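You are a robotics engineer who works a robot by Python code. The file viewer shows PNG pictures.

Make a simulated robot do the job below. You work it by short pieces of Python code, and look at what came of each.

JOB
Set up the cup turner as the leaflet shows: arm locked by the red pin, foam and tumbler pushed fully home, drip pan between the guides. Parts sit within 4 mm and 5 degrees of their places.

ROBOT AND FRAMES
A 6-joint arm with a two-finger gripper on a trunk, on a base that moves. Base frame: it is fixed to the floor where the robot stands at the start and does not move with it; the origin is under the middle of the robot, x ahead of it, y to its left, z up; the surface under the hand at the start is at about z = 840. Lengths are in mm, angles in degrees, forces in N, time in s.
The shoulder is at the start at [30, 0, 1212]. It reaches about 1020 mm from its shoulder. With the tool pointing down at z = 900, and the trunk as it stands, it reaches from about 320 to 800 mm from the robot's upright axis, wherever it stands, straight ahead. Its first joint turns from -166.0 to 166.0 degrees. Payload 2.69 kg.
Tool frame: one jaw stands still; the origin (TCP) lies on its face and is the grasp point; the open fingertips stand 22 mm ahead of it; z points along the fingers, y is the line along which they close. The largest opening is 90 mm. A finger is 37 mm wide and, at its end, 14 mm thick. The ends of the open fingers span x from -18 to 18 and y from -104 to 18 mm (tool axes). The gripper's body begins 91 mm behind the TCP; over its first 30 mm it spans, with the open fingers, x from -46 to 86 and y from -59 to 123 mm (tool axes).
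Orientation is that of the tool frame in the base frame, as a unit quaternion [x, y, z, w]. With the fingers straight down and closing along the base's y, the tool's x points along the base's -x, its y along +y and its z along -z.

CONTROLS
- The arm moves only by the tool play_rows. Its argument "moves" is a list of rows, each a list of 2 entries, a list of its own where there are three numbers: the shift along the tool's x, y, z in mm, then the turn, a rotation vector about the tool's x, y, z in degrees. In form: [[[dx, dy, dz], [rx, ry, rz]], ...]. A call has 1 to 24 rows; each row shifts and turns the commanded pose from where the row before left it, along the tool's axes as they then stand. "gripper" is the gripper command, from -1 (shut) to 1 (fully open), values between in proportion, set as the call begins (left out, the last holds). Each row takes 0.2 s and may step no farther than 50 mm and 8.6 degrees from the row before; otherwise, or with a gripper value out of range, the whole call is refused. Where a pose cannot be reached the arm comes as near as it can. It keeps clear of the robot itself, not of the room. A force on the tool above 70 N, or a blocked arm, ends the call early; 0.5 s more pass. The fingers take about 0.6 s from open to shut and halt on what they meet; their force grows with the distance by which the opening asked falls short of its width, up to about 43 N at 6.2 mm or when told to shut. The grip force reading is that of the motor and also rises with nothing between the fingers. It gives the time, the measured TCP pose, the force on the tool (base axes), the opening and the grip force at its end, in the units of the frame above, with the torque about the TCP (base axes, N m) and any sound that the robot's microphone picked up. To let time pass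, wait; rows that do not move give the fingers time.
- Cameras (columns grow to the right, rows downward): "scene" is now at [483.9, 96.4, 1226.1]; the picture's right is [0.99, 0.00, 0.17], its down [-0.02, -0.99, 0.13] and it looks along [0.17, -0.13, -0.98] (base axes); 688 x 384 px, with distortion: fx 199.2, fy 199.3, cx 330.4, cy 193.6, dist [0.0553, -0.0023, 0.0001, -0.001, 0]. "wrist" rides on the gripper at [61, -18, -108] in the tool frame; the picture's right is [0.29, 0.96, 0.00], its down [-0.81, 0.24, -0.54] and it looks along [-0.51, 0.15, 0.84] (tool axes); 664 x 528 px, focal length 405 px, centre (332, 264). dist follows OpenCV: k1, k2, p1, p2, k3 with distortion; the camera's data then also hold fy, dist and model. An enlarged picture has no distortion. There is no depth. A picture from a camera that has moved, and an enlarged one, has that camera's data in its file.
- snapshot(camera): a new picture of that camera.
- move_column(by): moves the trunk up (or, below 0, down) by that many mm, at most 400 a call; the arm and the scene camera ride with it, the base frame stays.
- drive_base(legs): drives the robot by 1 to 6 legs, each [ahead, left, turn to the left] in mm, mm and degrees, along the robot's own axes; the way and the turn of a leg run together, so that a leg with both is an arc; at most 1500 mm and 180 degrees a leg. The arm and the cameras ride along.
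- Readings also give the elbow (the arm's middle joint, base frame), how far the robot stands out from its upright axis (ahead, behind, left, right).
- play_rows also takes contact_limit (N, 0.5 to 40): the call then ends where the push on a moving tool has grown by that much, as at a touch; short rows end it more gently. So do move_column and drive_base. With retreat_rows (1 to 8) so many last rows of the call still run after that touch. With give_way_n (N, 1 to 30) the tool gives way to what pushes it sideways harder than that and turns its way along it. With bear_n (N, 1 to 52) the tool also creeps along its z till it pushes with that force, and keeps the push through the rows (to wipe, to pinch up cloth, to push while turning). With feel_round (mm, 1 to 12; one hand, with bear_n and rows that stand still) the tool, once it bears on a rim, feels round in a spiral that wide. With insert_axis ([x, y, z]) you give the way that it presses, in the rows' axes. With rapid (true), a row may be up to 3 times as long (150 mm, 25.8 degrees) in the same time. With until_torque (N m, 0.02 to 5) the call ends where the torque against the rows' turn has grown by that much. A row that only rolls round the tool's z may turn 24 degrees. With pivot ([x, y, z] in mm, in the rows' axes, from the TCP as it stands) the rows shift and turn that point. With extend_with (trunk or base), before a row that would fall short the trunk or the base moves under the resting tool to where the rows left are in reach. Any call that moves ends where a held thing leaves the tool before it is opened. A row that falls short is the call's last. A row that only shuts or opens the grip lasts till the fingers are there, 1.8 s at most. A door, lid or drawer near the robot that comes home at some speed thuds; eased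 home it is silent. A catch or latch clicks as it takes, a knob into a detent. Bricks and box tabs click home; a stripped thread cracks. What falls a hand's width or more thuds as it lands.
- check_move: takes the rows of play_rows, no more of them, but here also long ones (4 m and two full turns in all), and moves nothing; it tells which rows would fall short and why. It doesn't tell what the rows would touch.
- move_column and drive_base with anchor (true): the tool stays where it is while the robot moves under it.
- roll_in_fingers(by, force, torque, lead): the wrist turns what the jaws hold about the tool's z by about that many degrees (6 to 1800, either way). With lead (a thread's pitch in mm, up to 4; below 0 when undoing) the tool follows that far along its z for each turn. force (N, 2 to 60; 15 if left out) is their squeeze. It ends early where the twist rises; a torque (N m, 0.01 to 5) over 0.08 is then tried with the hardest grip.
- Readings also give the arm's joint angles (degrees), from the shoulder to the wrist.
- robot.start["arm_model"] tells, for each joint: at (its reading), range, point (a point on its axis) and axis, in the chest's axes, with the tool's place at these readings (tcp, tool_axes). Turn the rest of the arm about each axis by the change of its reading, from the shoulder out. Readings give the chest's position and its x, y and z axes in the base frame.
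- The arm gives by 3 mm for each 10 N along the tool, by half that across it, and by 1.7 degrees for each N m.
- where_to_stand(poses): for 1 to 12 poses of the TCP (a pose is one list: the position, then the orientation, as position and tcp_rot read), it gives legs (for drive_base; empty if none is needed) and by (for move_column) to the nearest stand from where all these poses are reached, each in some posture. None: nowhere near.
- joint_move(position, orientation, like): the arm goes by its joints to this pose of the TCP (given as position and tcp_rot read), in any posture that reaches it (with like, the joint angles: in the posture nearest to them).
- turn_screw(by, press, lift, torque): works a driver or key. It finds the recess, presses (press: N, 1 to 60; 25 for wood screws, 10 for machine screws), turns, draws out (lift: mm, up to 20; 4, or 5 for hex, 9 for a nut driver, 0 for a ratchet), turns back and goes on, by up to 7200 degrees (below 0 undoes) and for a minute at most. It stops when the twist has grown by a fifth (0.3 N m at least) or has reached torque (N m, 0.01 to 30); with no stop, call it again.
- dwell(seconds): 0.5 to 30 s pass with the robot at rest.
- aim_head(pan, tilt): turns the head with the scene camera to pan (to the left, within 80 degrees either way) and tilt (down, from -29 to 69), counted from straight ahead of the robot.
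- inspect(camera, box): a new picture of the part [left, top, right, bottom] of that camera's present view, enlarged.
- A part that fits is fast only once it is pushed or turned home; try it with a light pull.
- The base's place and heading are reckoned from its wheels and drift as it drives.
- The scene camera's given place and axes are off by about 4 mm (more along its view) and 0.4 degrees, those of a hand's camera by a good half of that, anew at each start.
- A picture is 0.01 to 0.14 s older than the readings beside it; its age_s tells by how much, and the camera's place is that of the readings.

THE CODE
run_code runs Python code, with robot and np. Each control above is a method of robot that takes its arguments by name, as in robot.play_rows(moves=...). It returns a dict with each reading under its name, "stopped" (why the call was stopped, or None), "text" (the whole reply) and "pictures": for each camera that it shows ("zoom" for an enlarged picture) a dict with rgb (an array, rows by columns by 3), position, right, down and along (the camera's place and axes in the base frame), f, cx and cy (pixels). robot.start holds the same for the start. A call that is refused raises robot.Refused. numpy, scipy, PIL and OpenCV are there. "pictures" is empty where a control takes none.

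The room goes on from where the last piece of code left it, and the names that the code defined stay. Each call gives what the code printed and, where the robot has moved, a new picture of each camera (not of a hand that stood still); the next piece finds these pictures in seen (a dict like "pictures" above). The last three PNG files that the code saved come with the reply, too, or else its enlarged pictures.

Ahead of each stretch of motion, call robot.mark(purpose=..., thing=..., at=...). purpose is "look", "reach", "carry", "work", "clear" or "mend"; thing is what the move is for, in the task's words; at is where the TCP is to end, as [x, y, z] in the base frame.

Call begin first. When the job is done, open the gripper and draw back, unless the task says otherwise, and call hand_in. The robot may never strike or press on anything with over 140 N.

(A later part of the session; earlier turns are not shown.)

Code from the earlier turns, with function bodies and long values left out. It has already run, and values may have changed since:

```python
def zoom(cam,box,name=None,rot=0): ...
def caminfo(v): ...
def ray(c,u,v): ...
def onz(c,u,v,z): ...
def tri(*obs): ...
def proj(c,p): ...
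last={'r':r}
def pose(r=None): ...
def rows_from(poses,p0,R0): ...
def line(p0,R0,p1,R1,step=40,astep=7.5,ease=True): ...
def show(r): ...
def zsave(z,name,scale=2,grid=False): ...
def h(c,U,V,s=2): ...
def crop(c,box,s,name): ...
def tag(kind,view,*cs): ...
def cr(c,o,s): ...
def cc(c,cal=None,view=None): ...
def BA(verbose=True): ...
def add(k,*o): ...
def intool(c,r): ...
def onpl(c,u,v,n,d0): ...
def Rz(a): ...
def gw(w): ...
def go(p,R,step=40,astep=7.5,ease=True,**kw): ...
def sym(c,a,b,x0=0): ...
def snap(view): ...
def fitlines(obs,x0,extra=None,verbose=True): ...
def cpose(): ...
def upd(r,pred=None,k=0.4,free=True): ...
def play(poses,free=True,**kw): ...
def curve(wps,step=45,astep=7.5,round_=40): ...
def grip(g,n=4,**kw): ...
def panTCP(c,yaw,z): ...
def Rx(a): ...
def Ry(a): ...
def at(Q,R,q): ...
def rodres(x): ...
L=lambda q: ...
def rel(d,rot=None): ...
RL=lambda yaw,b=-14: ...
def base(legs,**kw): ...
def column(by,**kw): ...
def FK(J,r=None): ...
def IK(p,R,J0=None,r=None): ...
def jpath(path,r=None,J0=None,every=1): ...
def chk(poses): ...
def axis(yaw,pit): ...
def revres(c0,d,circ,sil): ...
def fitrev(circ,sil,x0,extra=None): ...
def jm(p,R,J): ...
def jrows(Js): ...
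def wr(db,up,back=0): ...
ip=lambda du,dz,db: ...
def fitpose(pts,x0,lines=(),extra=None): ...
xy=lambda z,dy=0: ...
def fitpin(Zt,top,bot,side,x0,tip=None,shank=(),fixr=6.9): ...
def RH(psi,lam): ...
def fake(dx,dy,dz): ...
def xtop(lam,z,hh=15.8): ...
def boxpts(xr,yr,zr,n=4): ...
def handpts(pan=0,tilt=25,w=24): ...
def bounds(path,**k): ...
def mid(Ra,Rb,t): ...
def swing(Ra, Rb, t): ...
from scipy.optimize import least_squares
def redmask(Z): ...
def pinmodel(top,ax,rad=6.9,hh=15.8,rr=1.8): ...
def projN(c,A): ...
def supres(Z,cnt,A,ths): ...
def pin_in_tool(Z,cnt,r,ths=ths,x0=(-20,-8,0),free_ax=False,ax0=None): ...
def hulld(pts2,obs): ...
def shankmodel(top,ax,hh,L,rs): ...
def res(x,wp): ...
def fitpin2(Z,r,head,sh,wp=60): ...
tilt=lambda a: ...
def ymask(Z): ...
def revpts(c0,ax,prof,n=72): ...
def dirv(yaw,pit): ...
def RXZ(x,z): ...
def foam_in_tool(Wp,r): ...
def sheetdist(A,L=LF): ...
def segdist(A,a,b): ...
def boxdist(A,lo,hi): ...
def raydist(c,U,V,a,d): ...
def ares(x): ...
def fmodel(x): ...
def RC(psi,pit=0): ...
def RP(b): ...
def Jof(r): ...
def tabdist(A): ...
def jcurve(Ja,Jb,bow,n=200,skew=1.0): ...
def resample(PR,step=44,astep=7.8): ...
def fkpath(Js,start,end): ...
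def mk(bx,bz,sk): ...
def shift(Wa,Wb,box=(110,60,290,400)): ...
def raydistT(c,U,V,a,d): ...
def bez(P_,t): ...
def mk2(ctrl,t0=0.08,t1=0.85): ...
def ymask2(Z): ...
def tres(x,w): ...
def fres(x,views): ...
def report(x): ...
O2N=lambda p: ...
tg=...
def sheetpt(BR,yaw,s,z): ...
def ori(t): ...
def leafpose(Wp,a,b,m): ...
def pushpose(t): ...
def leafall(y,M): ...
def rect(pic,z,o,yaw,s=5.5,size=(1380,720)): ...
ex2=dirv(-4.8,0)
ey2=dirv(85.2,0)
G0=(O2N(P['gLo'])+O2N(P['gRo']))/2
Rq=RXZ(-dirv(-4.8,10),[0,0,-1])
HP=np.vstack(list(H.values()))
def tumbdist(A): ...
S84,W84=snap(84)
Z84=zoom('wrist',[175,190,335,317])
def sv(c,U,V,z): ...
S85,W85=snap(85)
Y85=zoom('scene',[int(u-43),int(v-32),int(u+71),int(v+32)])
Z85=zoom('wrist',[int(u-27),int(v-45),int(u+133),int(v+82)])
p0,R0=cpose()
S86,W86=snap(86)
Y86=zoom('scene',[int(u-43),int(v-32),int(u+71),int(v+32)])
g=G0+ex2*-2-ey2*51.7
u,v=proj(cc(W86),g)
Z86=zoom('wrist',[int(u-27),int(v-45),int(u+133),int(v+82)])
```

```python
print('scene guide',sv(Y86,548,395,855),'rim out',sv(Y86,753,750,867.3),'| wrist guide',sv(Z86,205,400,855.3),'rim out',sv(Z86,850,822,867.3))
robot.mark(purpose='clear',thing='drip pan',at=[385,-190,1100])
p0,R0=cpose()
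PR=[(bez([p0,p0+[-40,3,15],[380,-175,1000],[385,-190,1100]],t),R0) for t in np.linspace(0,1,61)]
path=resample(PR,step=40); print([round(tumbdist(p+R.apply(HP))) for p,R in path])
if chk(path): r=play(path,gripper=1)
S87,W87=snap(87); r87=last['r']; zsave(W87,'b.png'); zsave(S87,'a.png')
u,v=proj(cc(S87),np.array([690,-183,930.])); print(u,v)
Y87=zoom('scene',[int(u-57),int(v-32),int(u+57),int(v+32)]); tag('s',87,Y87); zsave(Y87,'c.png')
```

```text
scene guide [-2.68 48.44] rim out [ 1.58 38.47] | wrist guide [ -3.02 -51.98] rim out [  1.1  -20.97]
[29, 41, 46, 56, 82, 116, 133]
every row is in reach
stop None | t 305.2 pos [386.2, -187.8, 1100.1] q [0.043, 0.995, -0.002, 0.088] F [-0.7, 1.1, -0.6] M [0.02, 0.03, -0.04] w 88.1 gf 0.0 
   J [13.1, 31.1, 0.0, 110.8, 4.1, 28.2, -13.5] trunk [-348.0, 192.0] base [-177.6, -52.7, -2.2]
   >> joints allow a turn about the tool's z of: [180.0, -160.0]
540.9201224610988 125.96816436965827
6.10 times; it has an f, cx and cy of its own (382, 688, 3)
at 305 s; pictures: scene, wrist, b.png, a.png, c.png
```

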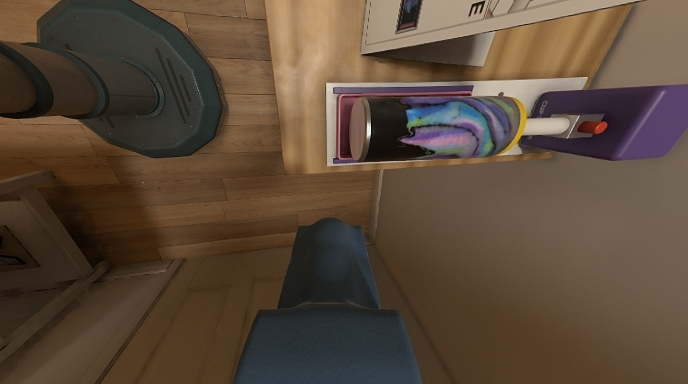

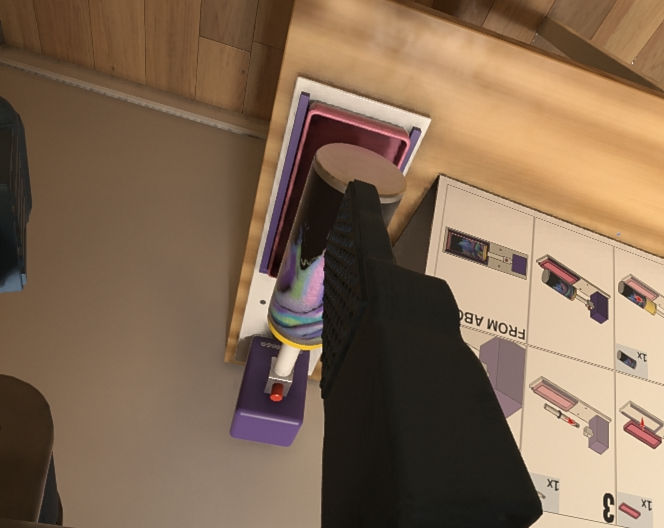

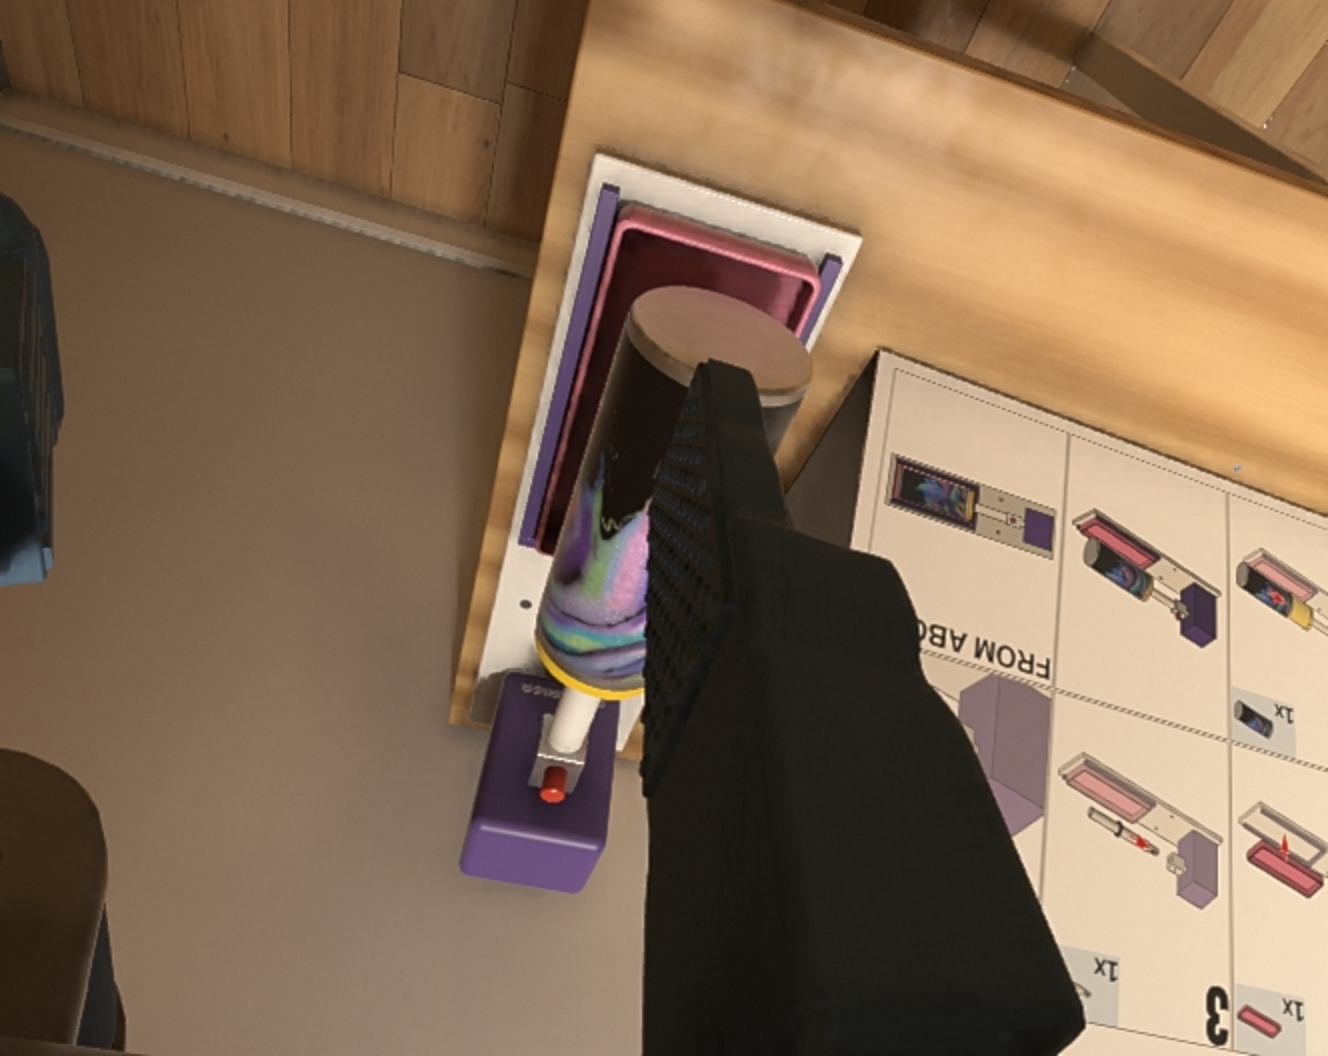

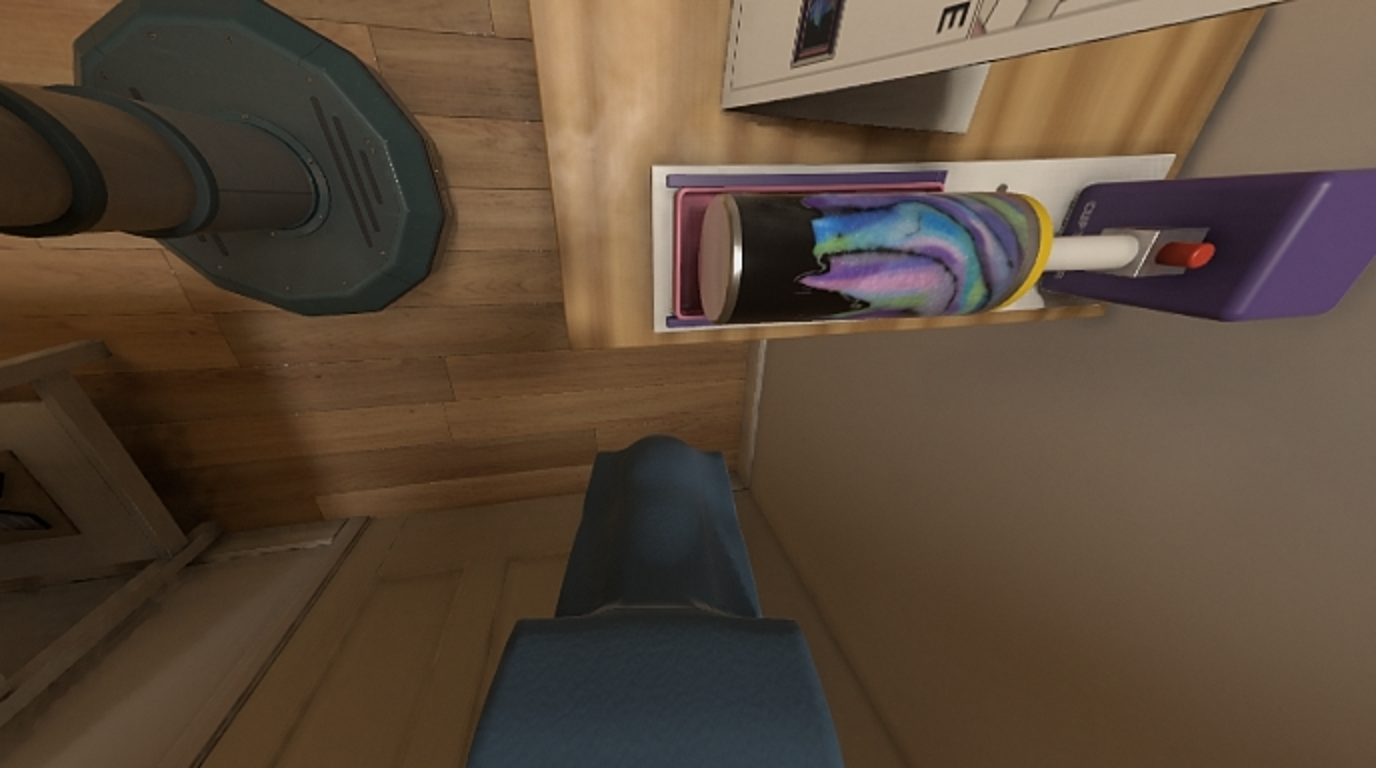

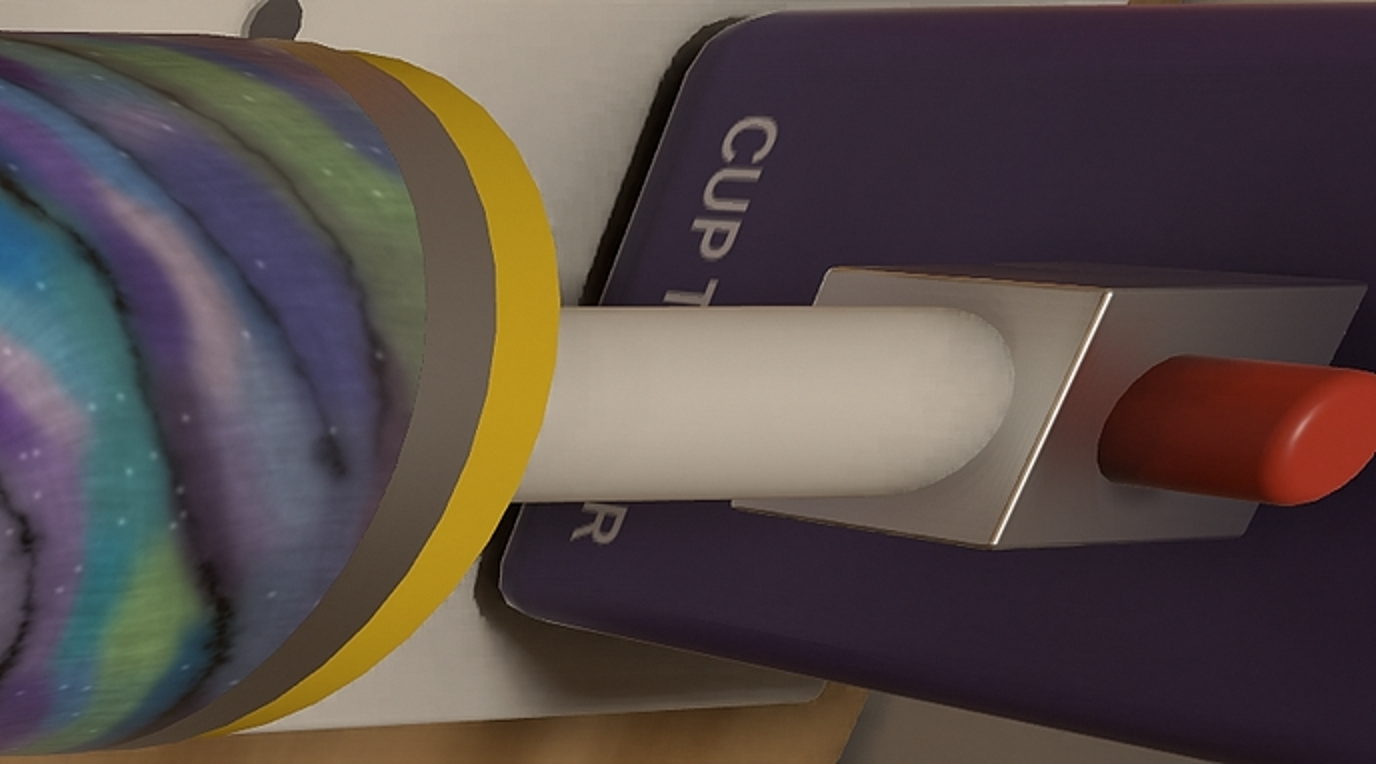

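```python
Ya=zoom('scene',[320,75,500,175]); tag('s',87,Ya); zsave(Ya,'a.png')
Za=zoom('wrist',[280,70,450,205]); tag('w',87,Za); zsave(Za,'b.png')
Zb=zoom('wrist',[225,305,355,408]); tag('w',87,Zb); zsave(Zb,'c.png')
```

```text
3.88 times; it has an f, cx and cy of its own (382, 688, 3)
3.91 times; it has an f, cx and cy of its own (528, 664, 3)
5.11 times; it has an f, cx and cy of its own (528, 664, 3)
at 305 s; pictures: a.png, b.png, c.png
```

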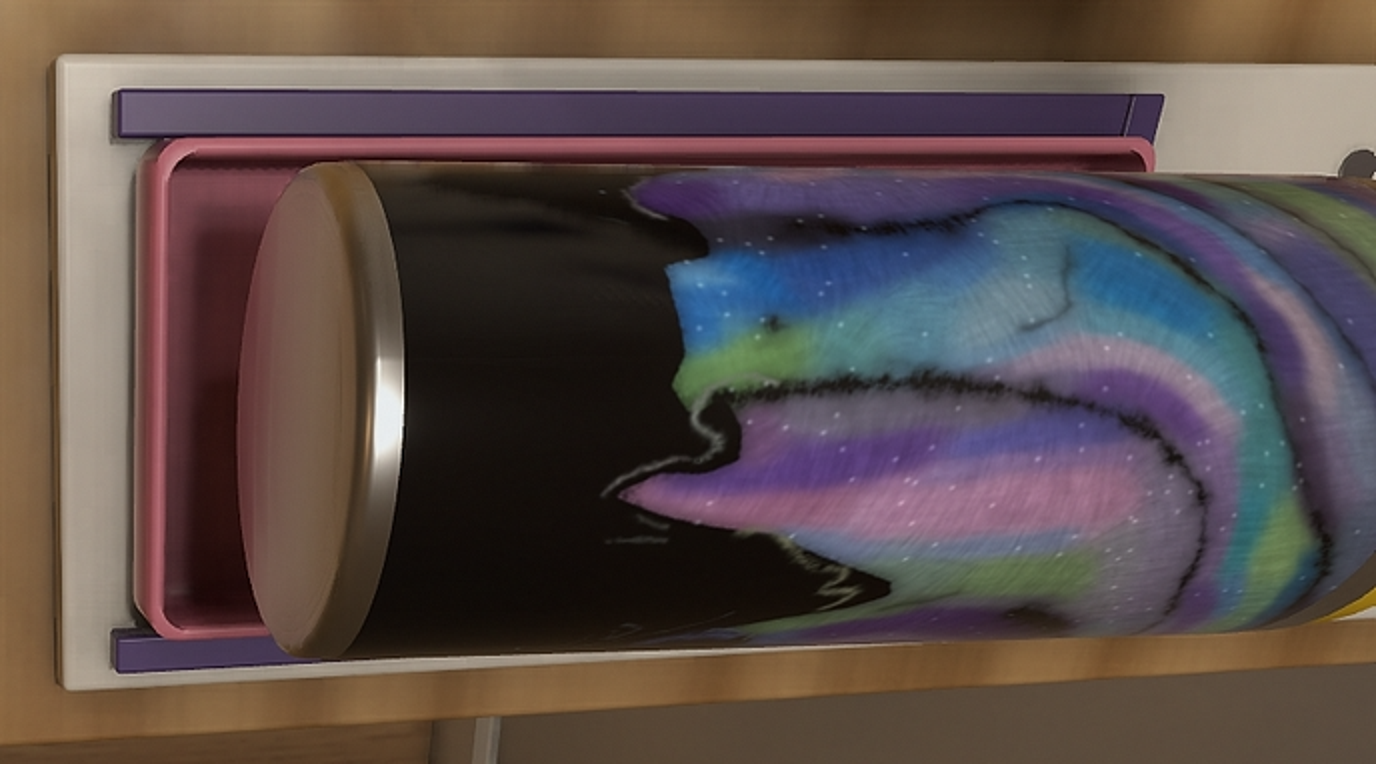

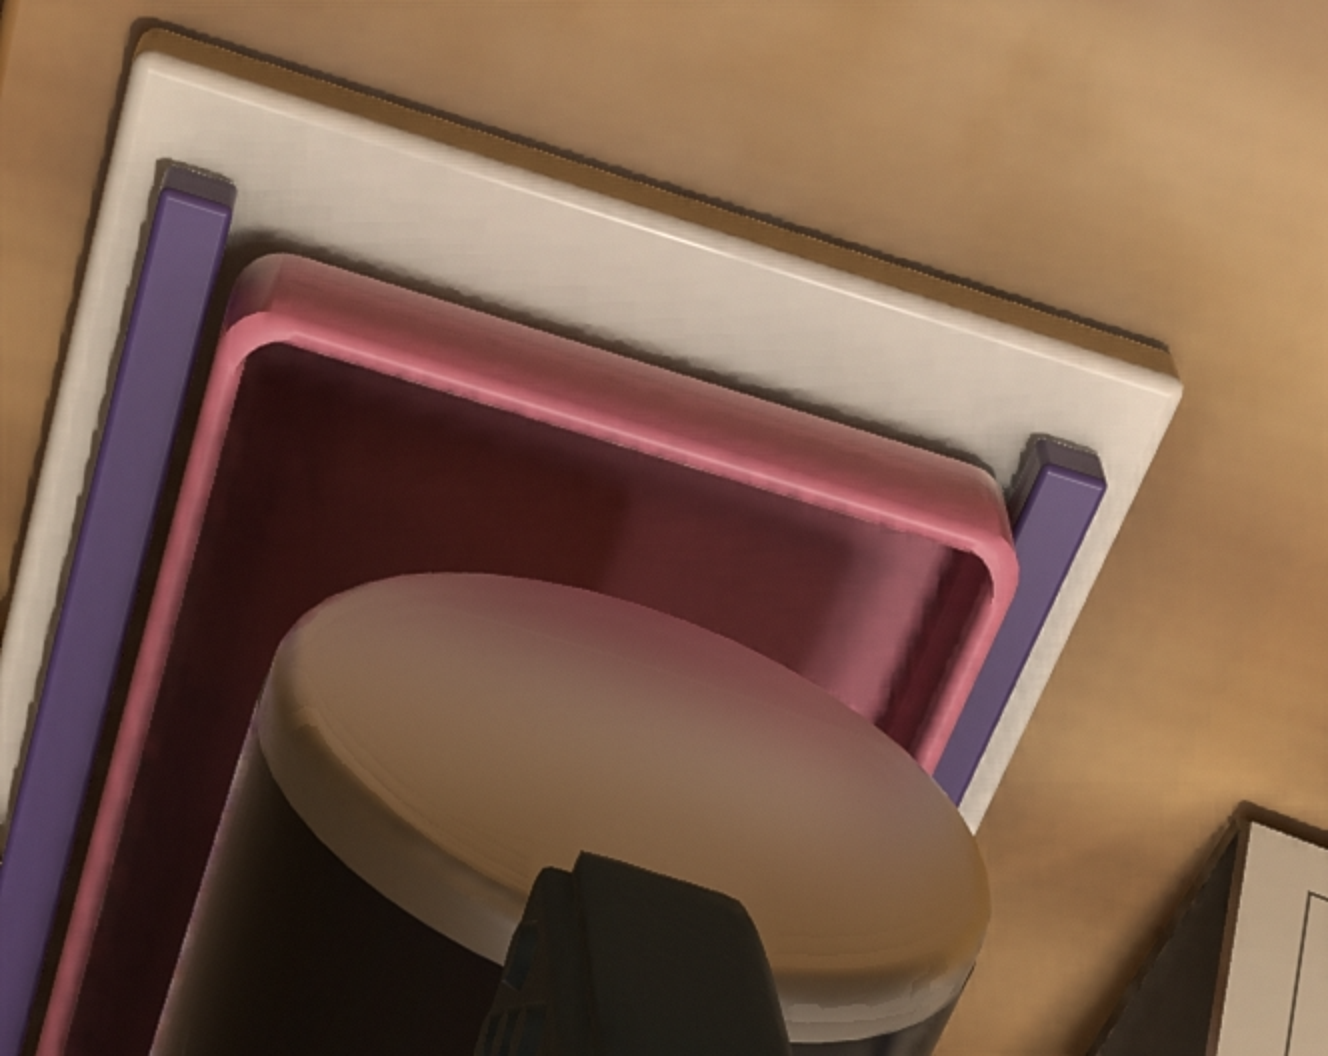

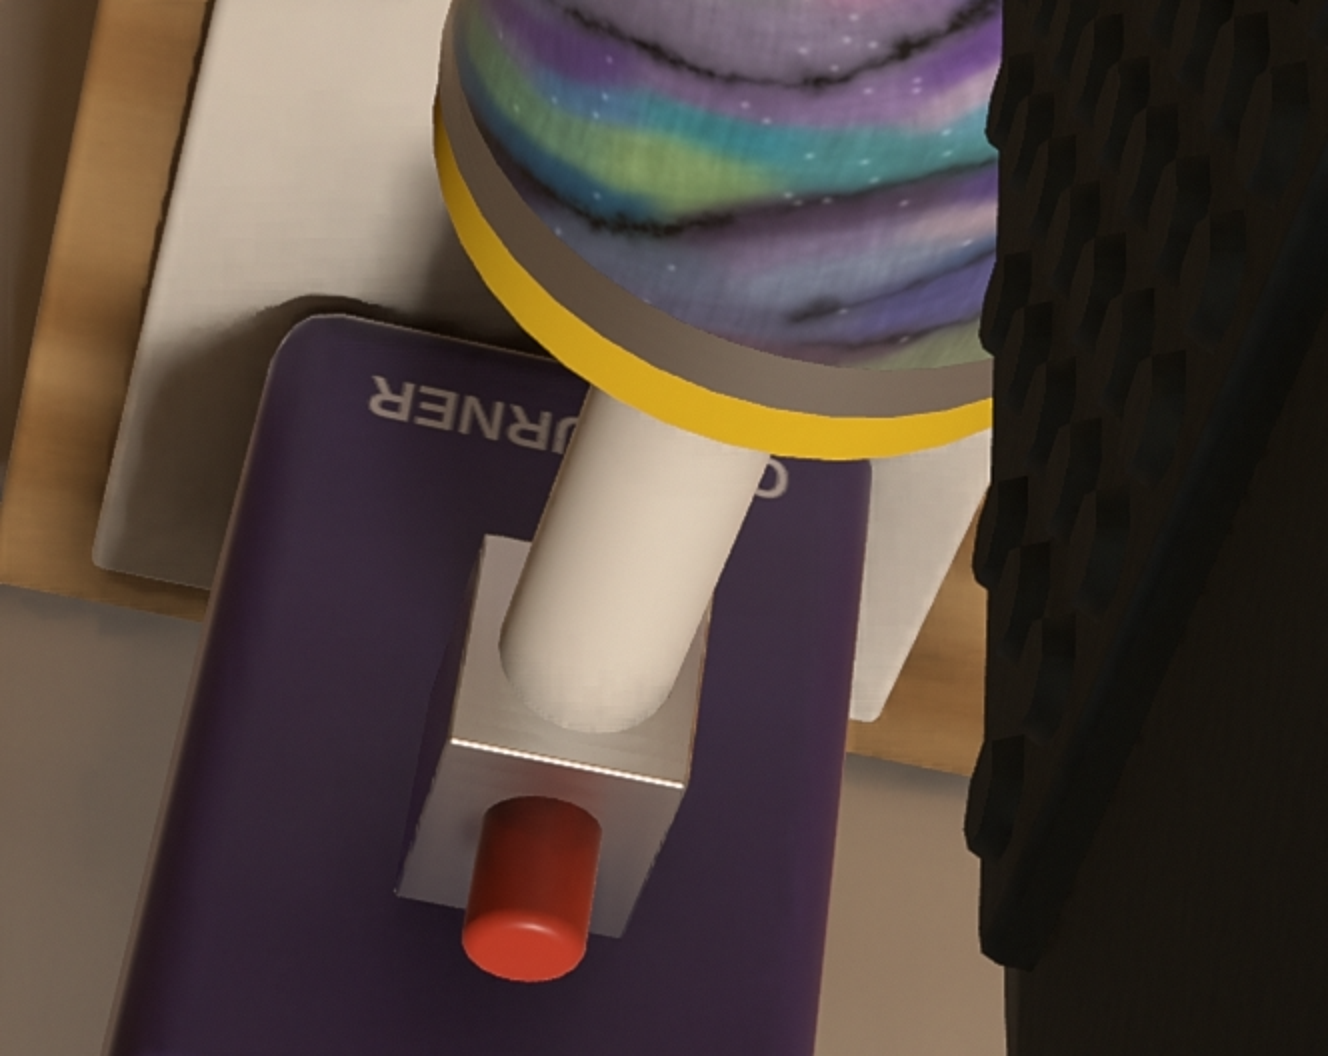

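```python
obs=[(cc(Ya),[(370,161),(700,168),(1050,172),(1330,177),(340,659),(700,650),(1000,641),(1220,633)]),(cc(Za),[(262,700),(205,880),(150,1054),(965,985),(935,1054)]),(cc(Zb),[(452,2)])]
f=least_squares(lambda x:[raydist(c,U,V,np.array([540,x[0],x[1]]),dirv(x[2],x[3]))-36.4 for c,L in obs for U,V in L],[-170,921,-4.7,1]); print('tumbler',f.x.round(2),np.std(f.fun)); xt=f.x
tl,e1=tri(h(Y87,1110,290),h(Zb,686,787)); tr,e2=tri(h(Y87,993,548),h(Zb,449,740)); print('socket',tl,tr,e1,e2,np.linalg.norm(tl-tr))
for nm,c,a,b,fl,pb in (('scene',cc(Y87),(1110,290),(993,548),[(440,78),(510,145),(550,235),(559,320),(540,440),(490,540),(410,630),(320,690)],[(1180,355),(1135,378),(1105,420),(1098,455),(1108,477)]),('wrist',cc(Zb),(686,787),(449,740),[(440,185),(480,280),(560,362),(660,420),(770,453),(870,459),(980,436)],[(487,820),(510,802),(545,796),(580,806),(600,828)])):
    A=onz(c,a[0]/2,a[1]/2,939); B=onz(c,b[0]/2,b[1]/2,939); M=(A+B)/2-[0,0,13.8]; d_=dirv(xt[2],xt[3])
    g=least_squares(lambda x:hulld(projN(c,revpts(M-d_*x[0]+ey2*x[1],d_,[(0,36)],180)),np.array(fl)/2),[90,0])
    Bp=np.array([onz(c,U/2,V/2,939) for U,V in pb]); q=least_squares(lambda x:np.hypot(Bp[:,0]-x[0],Bp[:,1]-x[1])-7.05,(M+ex2*15)[:2])
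    off_=np.array([540,xt[0],xt[1]])-M
    print(nm,'w',np.linalg.norm(A-B).round(1),'flange from mouth',g.x.round(1),'pin from mouth',((q.x-M[:2])@ex2[:2]).round(1),'tumbler centre left/up',(off_@ey2).round(1),off_[2].round(1))
print('pan',sv(Ya,120,115,855.3),sv(Ya,118,650,855.3),sv(Ya,155,200,867.3),sv(Ya,150,600,867.3),'sides',sv(Ya,300,136,855.3),sv(Ya,300,139,867.3),sv(Ya,1100,136,855.3),sv(Ya,1100,139,867.3))
print('leaflet',onz(cc(W87),880/2,350/2,843),onz(cc(S87),966/2,133/2,840),tg['BR'],tg['footR'])
```

```text
tumbler [-169.68  921.12   -5.68    1.83] 0.4028446403191233
socket [ 762.92 -172.91  921.88] [ 757.44 -202.52  923.84] [2.5, 2.5] [2.6, 2.6] 30.167519608781284
scene w 27.4 flange from mouth [90.8  0.5] pin from mouth 14.6 tumbler centre left/up 3.1 -4.1
wrist w 27.3 flange from mouth [90.5  0.4] pin from mouth 14.8 tumbler centre left/up 3.6 -4.1
pan [-2.24 47.41] [ -2.37 -50.63] [ 1.76 33.7 ] [  1.67 -37.47] sides [31.28 43.99] [27.68 43.28] [196.65  43.75] [186.68  43.  ]
leaflet [482.67 -76.21 843.  ] [ 671.92 -105.37  840.  ] [500.72 -72.75 843.  ] [691.87 -89.56 840.  ]
at 305 s; pictures: none, as the robot has not moved
```

```python
def tumblat(c,pts,z0,pit=1.4):
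    out=[]
    for U,V,sg in pts:
        s_=sv(c,U,V,z0)[0]
        g=least_squares(lambda x:[raydist(cc(c),U,V,np.r_[(G0+ex2*102+ey2*x[0])[:2],z0],dirv(-4.8,pit))-36.4],[0.]); out.append((round(float(s_)),sg,round(float(g.x[0]),1)))
    return out
for z0 in (921,923):
    print(z0,'scene',tumblat(Ya,[(370,161,'L'),(340,659,'R'),(700,168,'L'),(700,650,'R'),(1330,177,'L'),(1220,633,'R')],z0))
    print(z0,'wrist',tumblat(Za,[(262,700,'R'),(965,985,'L'),(150,1054,'R')],z0),tumblat(Zb,[(452,2,'R')],z0))
print('guides scene',sv(Ya,125,90,855.3),sv(Ya,122,671,855.3),'far',sv(Ya,1163,95,855.3))
print('guides wrist',sv(Za,162,190,855.3),sv(Za,1107,486,855.3))
print('socket scene',sv(Y87,1110,290,939),sv(Y87,993,548,939),'wrist',sv(Zb,686,787,939),sv(Zb,449,740,939))
# close view 84: tumbler's end against the guides
c=cc(W84); ob=np.array([(640,700),(590,695),(540,698),(490,716),(440,755),(405,805),(385,860),(380,915),(388,980),(405,1030)])/2
g=least_squares(lambda x:hulld(projN(c,revpts(G0*[1,1,0]+ex2*x[0]+ey2*x[1]+[0,0,x[2]],dirv(-5.3,1.4),[(0,34.2),(1,35.8),(2.5,36.4)],180)),ob),[14,0,920]); print('end W84',g.x.round(1),np.std(g.fun),'guide R outer',sv(Z84,122,400,855.3))
```

```text
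921 scene [(22, 'L', 3.0), (23, 'R', 2.3), (74, 'L', 1.8), (87, 'R', 0.9), (185, 'L', 0.1), (191, 'R', -0.7)]
921 wrist [(17, 'R', 1.3), (26, 'L', 1.8), (59, 'R', 0.2)] [(186, 'R', -1.3)]
923 scene [(21, 'L', 3.0), (22, 'R', 2.9), (73, 'L', 1.8), (86, 'R', 1.5), (183, 'L', 0.1), (189, 'R', -0.0)]
923 wrist [(16, 'R', 1.2), (24, 'L', 1.2), (58, 'R', 0.1)] [(184, 'R', -1.4)]
guides scene [-1.35 51.37] [ -1.52 -55.13] far [208.55  51.03]
guides wrist [ -1.51 -56.29] [-1.31 50.76]
socket scene [286.63  11.31] [286.9  -16.06] wrist [288.06  10.78] [288.01 -16.56]
end W84 [ 12.7   1.9 917.8] 0.6073294386994057 guide R outer [ -1.59 -55.64]
at 305 s; pictures: none, as the robot has not moved
```

```python
robot.mark(purpose='work',thing='tumbler',at=[472,-130,933])
p0,R0=cpose(); Rn=RXZ(-dirv(-4.8,4),[0,0,-1])
pn=np.r_[(G0+ex2*32+ey2*44.5)[:2],933.]; print(pn)
PR=[(bez([p0,[440,-140,1070],pn+[-3,0,90],pn],t),mid(R0,Rn,t)) for t in np.linspace(0,1,81)]
path=resample(PR,step=30)
Lf=dict(BR=np.array([481,-76,843.]),TR=np.array([629,-99,1102.]),TL=np.array([695,317,1102.]))
fx=boxpts((-17,17),(0,12),(-25,23),6); mv=np.array([[x,y,z] for x in (-16,0,16) for y,z in ((-72,-25),(-80,-11),(-88,4),(-94,14))])
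print('leaf',[round(sheetdist(p+R.apply(HP),Lf)) for p,R in path],'fixed',[round(tumbdist(p+R.apply(fx))) for p,R in path],'moving',[round(tumbdist(p+R.apply(mv))) for p,R in path])
if chk(path): r=play(path)
S88,W88=snap(88); r88=last['r']; zsave(W88,'b.png'); zsave(S88,'a.png')
```

```text
[ 473.55 -120.14  933.  ]
leaf [187, 161, 135, 111, 88, 69, 52, 39, 35] fixed [125, 108, 90, 71, 51, 32, 16, 8, 9] moving [168, 145, 122, 97, 73, 48, 27, 12, 6]
every row is in reach
stop None | t 307.3 pos [472.9, -121.1, 931.4] q [0.041, 0.999, -0.005, 0.033] F [-0.3, 0.0, 0.1] M [-0.01, 0.01, 0.01] w 88.1 gf 0.0 
   J [4.3, 57.6, 0.0, 88.9, -0.6, 29.5, -0.9] trunk [-348.0, 192.0] base [-177.6, -52.7, -2.2]
   >> joints allow a turn about the tool's z of: [170.0, -170.0]
at 307 s; pictures: scene, wrist, b.png, a.png
```

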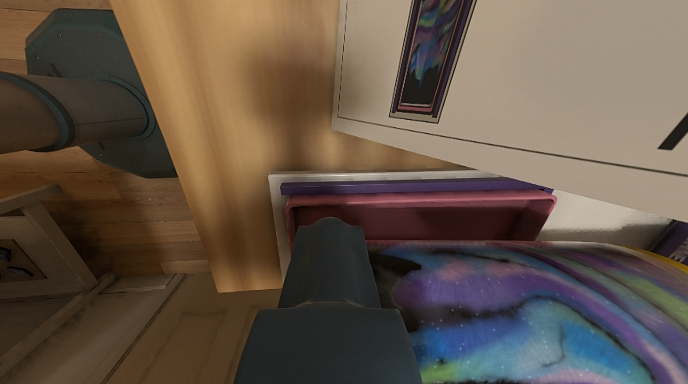

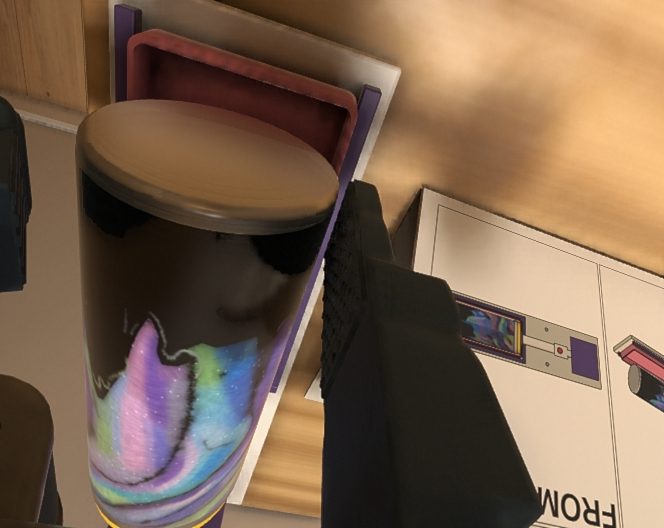

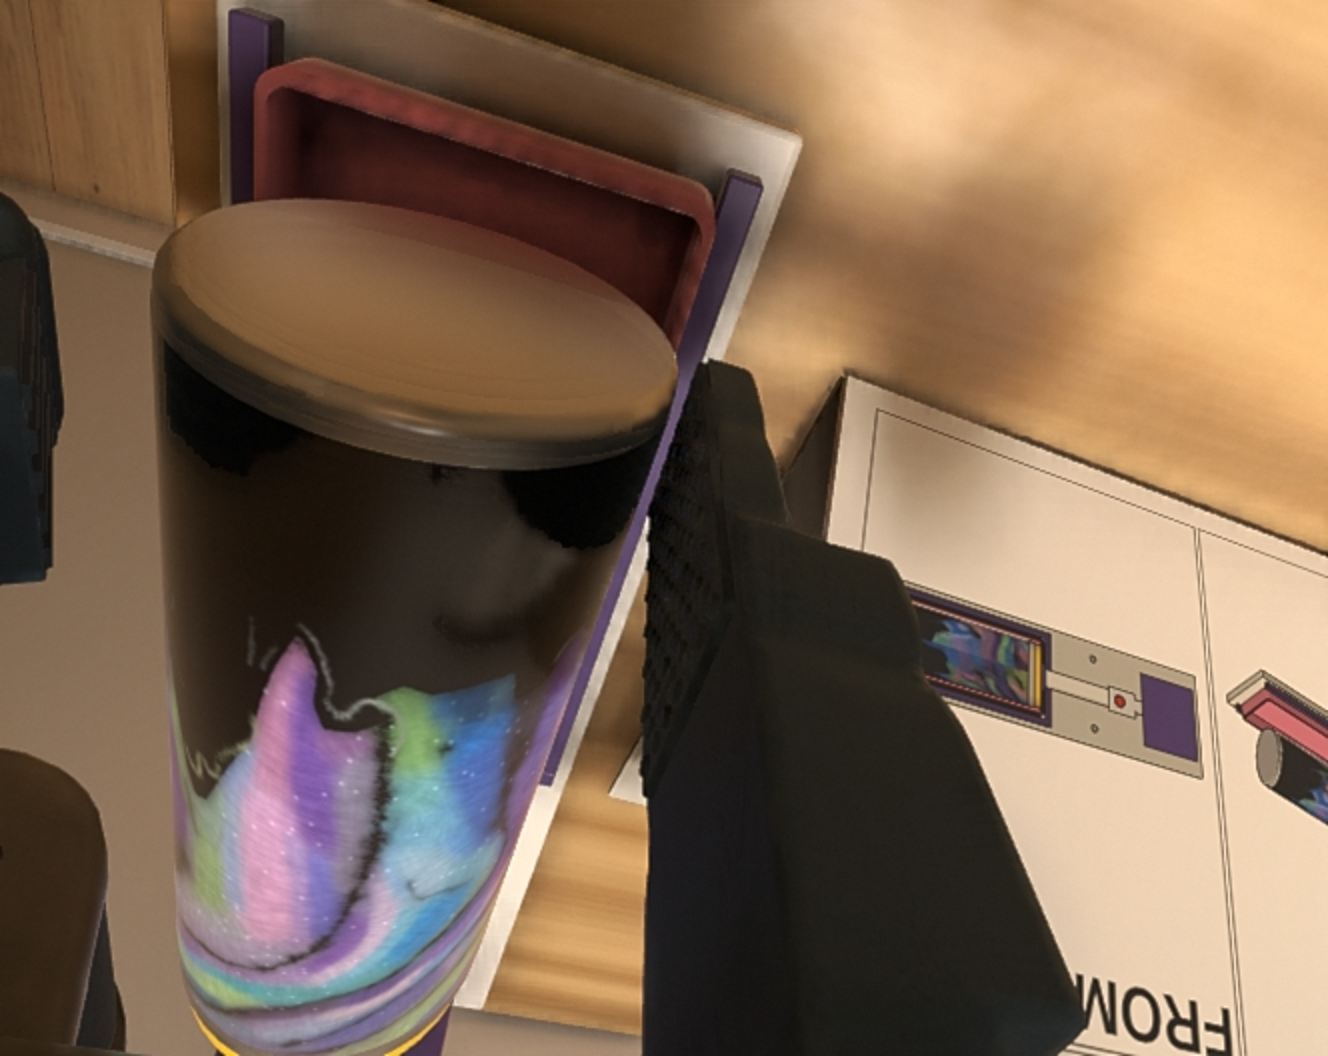

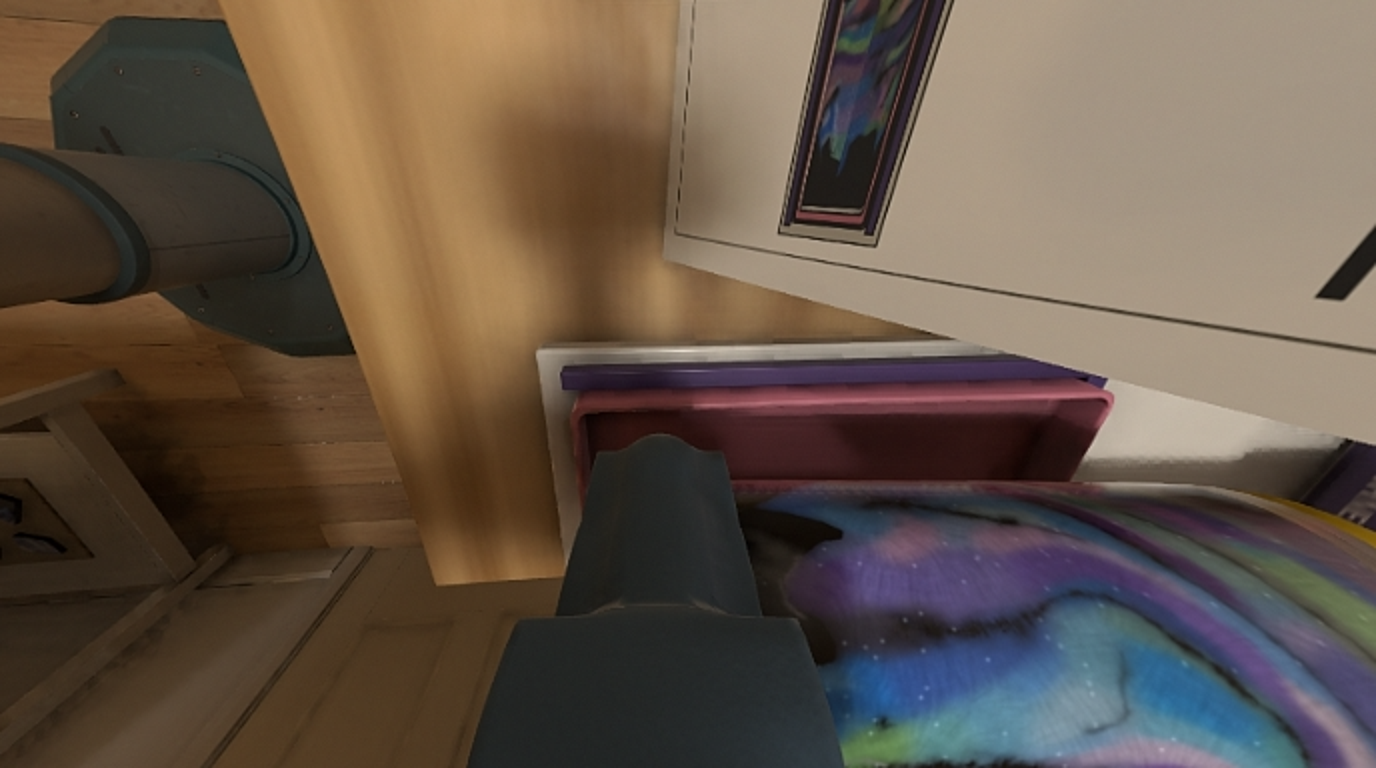

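```python
def tfit(Wp,pts):
    c=cc(Wp); g=least_squares(lambda x:[raydist(c,U,V,np.r_[(G0+ex2*32+ey2*x[0])[:2],x[1]],dirv(x[2],x[3]))-36.4 for U,V in pts],[0,920,-5,1.5]); print('tumbler lat,z,yaw,pitch',g.x.round(2),np.std(g.fun).round(2)); return g.x
x=tfit(W88,[(152,320),(165,600),(179,925),(668,405),(600,608),(539,790),(478,950)])
gr,gl=sv(W88,229,12,855.3),sv(W88,763,188,855.3); cen=(gr[1]+gl[1])/2; print(gr,gl,'centre',cen,'far',sv(W88,553,786,855.3))
pm,Rm=pose(r88); lat=(pm-G0)@ey2; print('pad',lat,'gap',lat-x[0]-36.4,'offset',x[0]-cen)
push=(lat-36.2)-cen; print(push); assert 6<push<13
p0,R0=cpose()
r=play([(p0-ey2*push*k,R0) for k in (0.35,0.6,0.8,0.95)],free=False,contact_limit=6)
S89,W89=snap(89); r89=last['r']; zsave(W89,'b.png')
```

```text
tumbler lat,z,yaw,pitch [  2.99 918.67  -5.46   1.92] 0.33
[ -2.19 -54.26] [-2.15 52.15] centre -1.0549999999999997 far [207.99  52.82]
pad 43.4915558605483 gap 4.100274088726131 offset 4.046281771822176
8.3465558605483
stop None | t 308.4 pos [472.1, -129.4, 933.7] q [0.042, 0.999, -0.005, 0.033] F [-0.7, 1.0, -1.1] M [0.04, 0.02, 0.01] w 88.1 gf 0.0 
   J [5.0, 57.5, 0.0, 88.9, -0.5, 29.5, -1.8] trunk [-348.0, 192.0] base [-177.6, -52.7, -2.2]
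   >> joints allow a turn about the tool's z of: [170.0, -170.0]
at 308 s; pictures: scene, wrist, b.png
```

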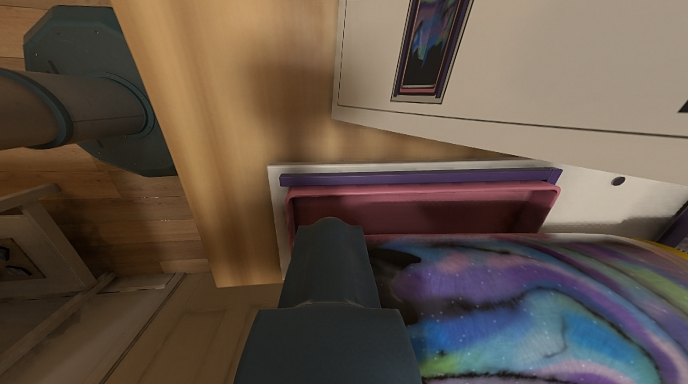

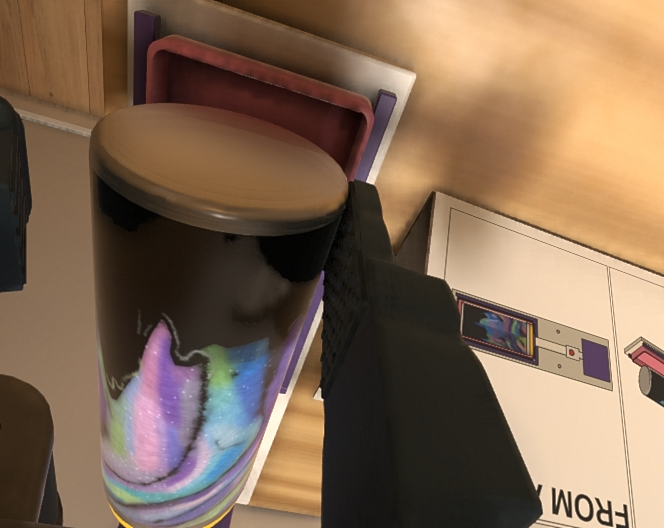

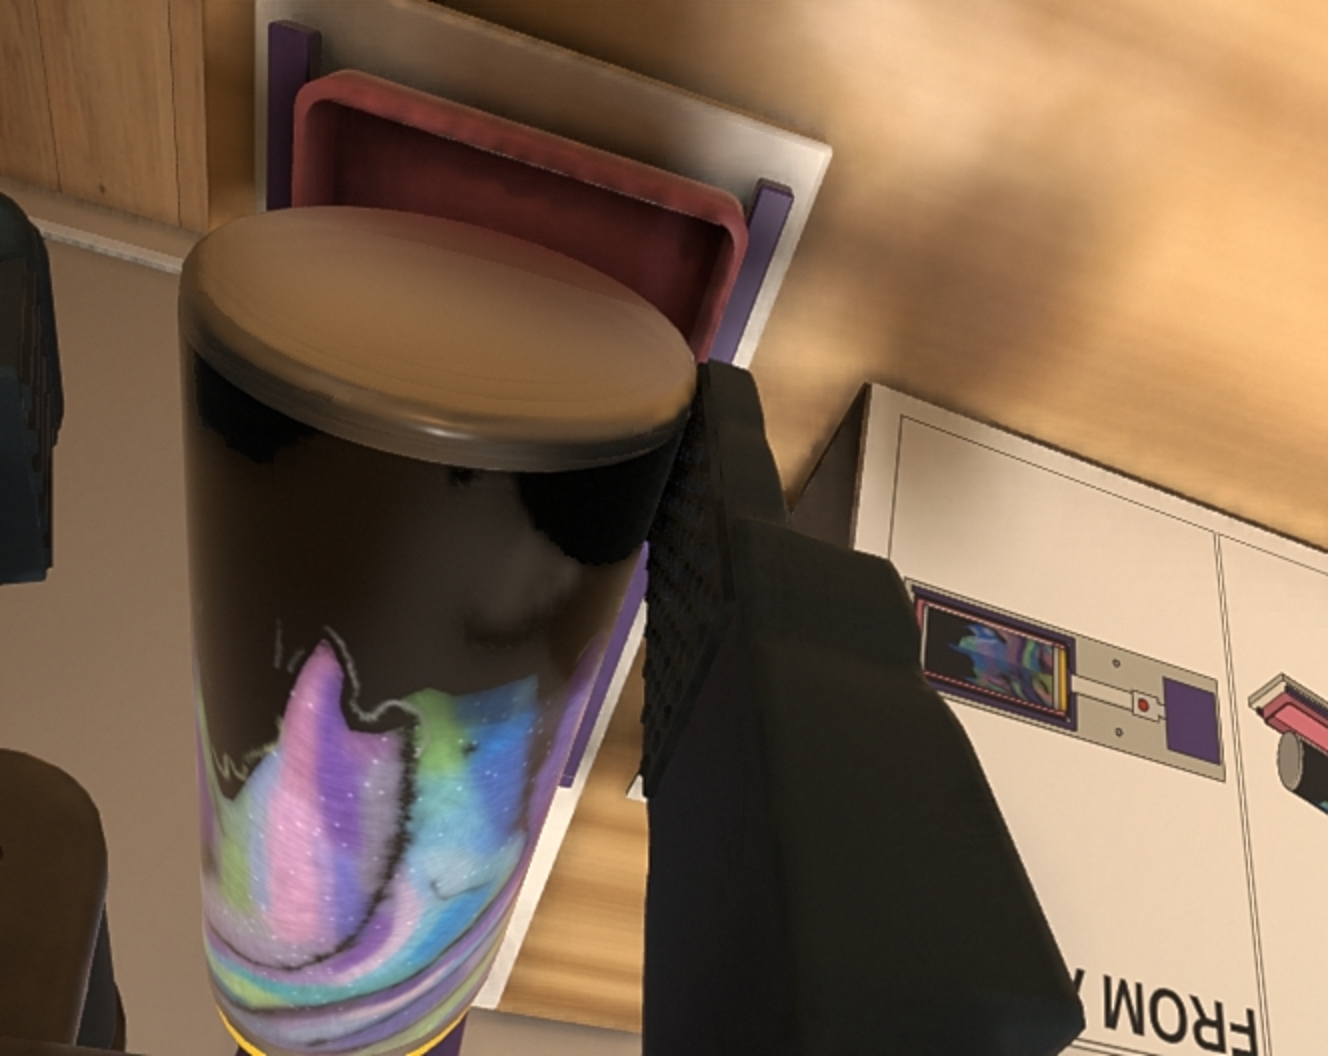

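```python
x=tfit(W89,[(180,325),(191,600),(204,930),(689,405),(640,550),(560,790),(500,945)])
gr,gl=sv(W89,269,24,855.3),sv(W89,794,197,855.3); cen=(gr[1]+gl[1])/2; print('offset',x[0]-cen)
assert abs(x[0]-cen)<1.5
robot.mark(purpose='clear',thing='tumbler',at=[385,-170,1100])
p0,R0=cpose()
PR=[(bez([p0+ey2*4+[-2,0,3],p0+ey2*6+[-25,0,50],[410,-140,1040],[385,-170,1100]],t),mid(R0,Rq,t)) for t in np.linspace(0,1,61)]
path=[PR[0]]+resample(PR,step=36)
print('fixed',[round(tumbdist(p+R.apply(fx))) for p,R in path],'moving',[round(tumbdist(p+R.apply(mv))) for p,R in path])
if chk(path): r=play(path,gripper=1)
S90,W90=snap(90); r90=last['r']; zsave(W90,'b.png')
u,v=proj(cc(S90),np.array([540,-171,921.])); Ya=zoom('scene',[int(u-112),int(v-52),int(u+78),int(v+54)]); tag('s',90,Ya); zsave(Ya,'a.png')
u,v=proj(cc(S90),np.array([695,-183,932.])); Y90=zoom('scene',[int(u-57),int(v-32),int(u+57),int(v+32)]); tag('s',90,Y90); zsave(Y90,'c.png')
```

```text
tumbler lat,z,yaw,pitch [ -1.83 918.95  -4.76   1.88] 0.36
offset 0.3428507728437722
fixed [4, 4, 14, 35, 61, 89, 118, 133] moving [11, 18, 38, 63, 92, 123, 155, 171]
every row is in reach
stop None | t 310.4 pos [384.5, -169.8, 1101.8] q [0.04, 0.995, -0.001, 0.088] F [0.5, 0.3, -0.2] M [0.01, 0.01, -0.01] w 88.1 gf 0.0 
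   J [11.1, 30.3, 0.0, 111.8, 3.5, 27.7, -11.3] trunk [-348.0, 192.0] base [-177.6, -52.7, -2.2]
   >> joints allow a turn about the tool's z of: [180.0, -160.0]
3.65 times; it has an f, cx and cy of its own (382, 688, 3)
6.11 times; it has an f, cx and cy of its own (382, 688, 3)
at 310 s; pictures: scene, wrist, b.png, a.png, c.png
```

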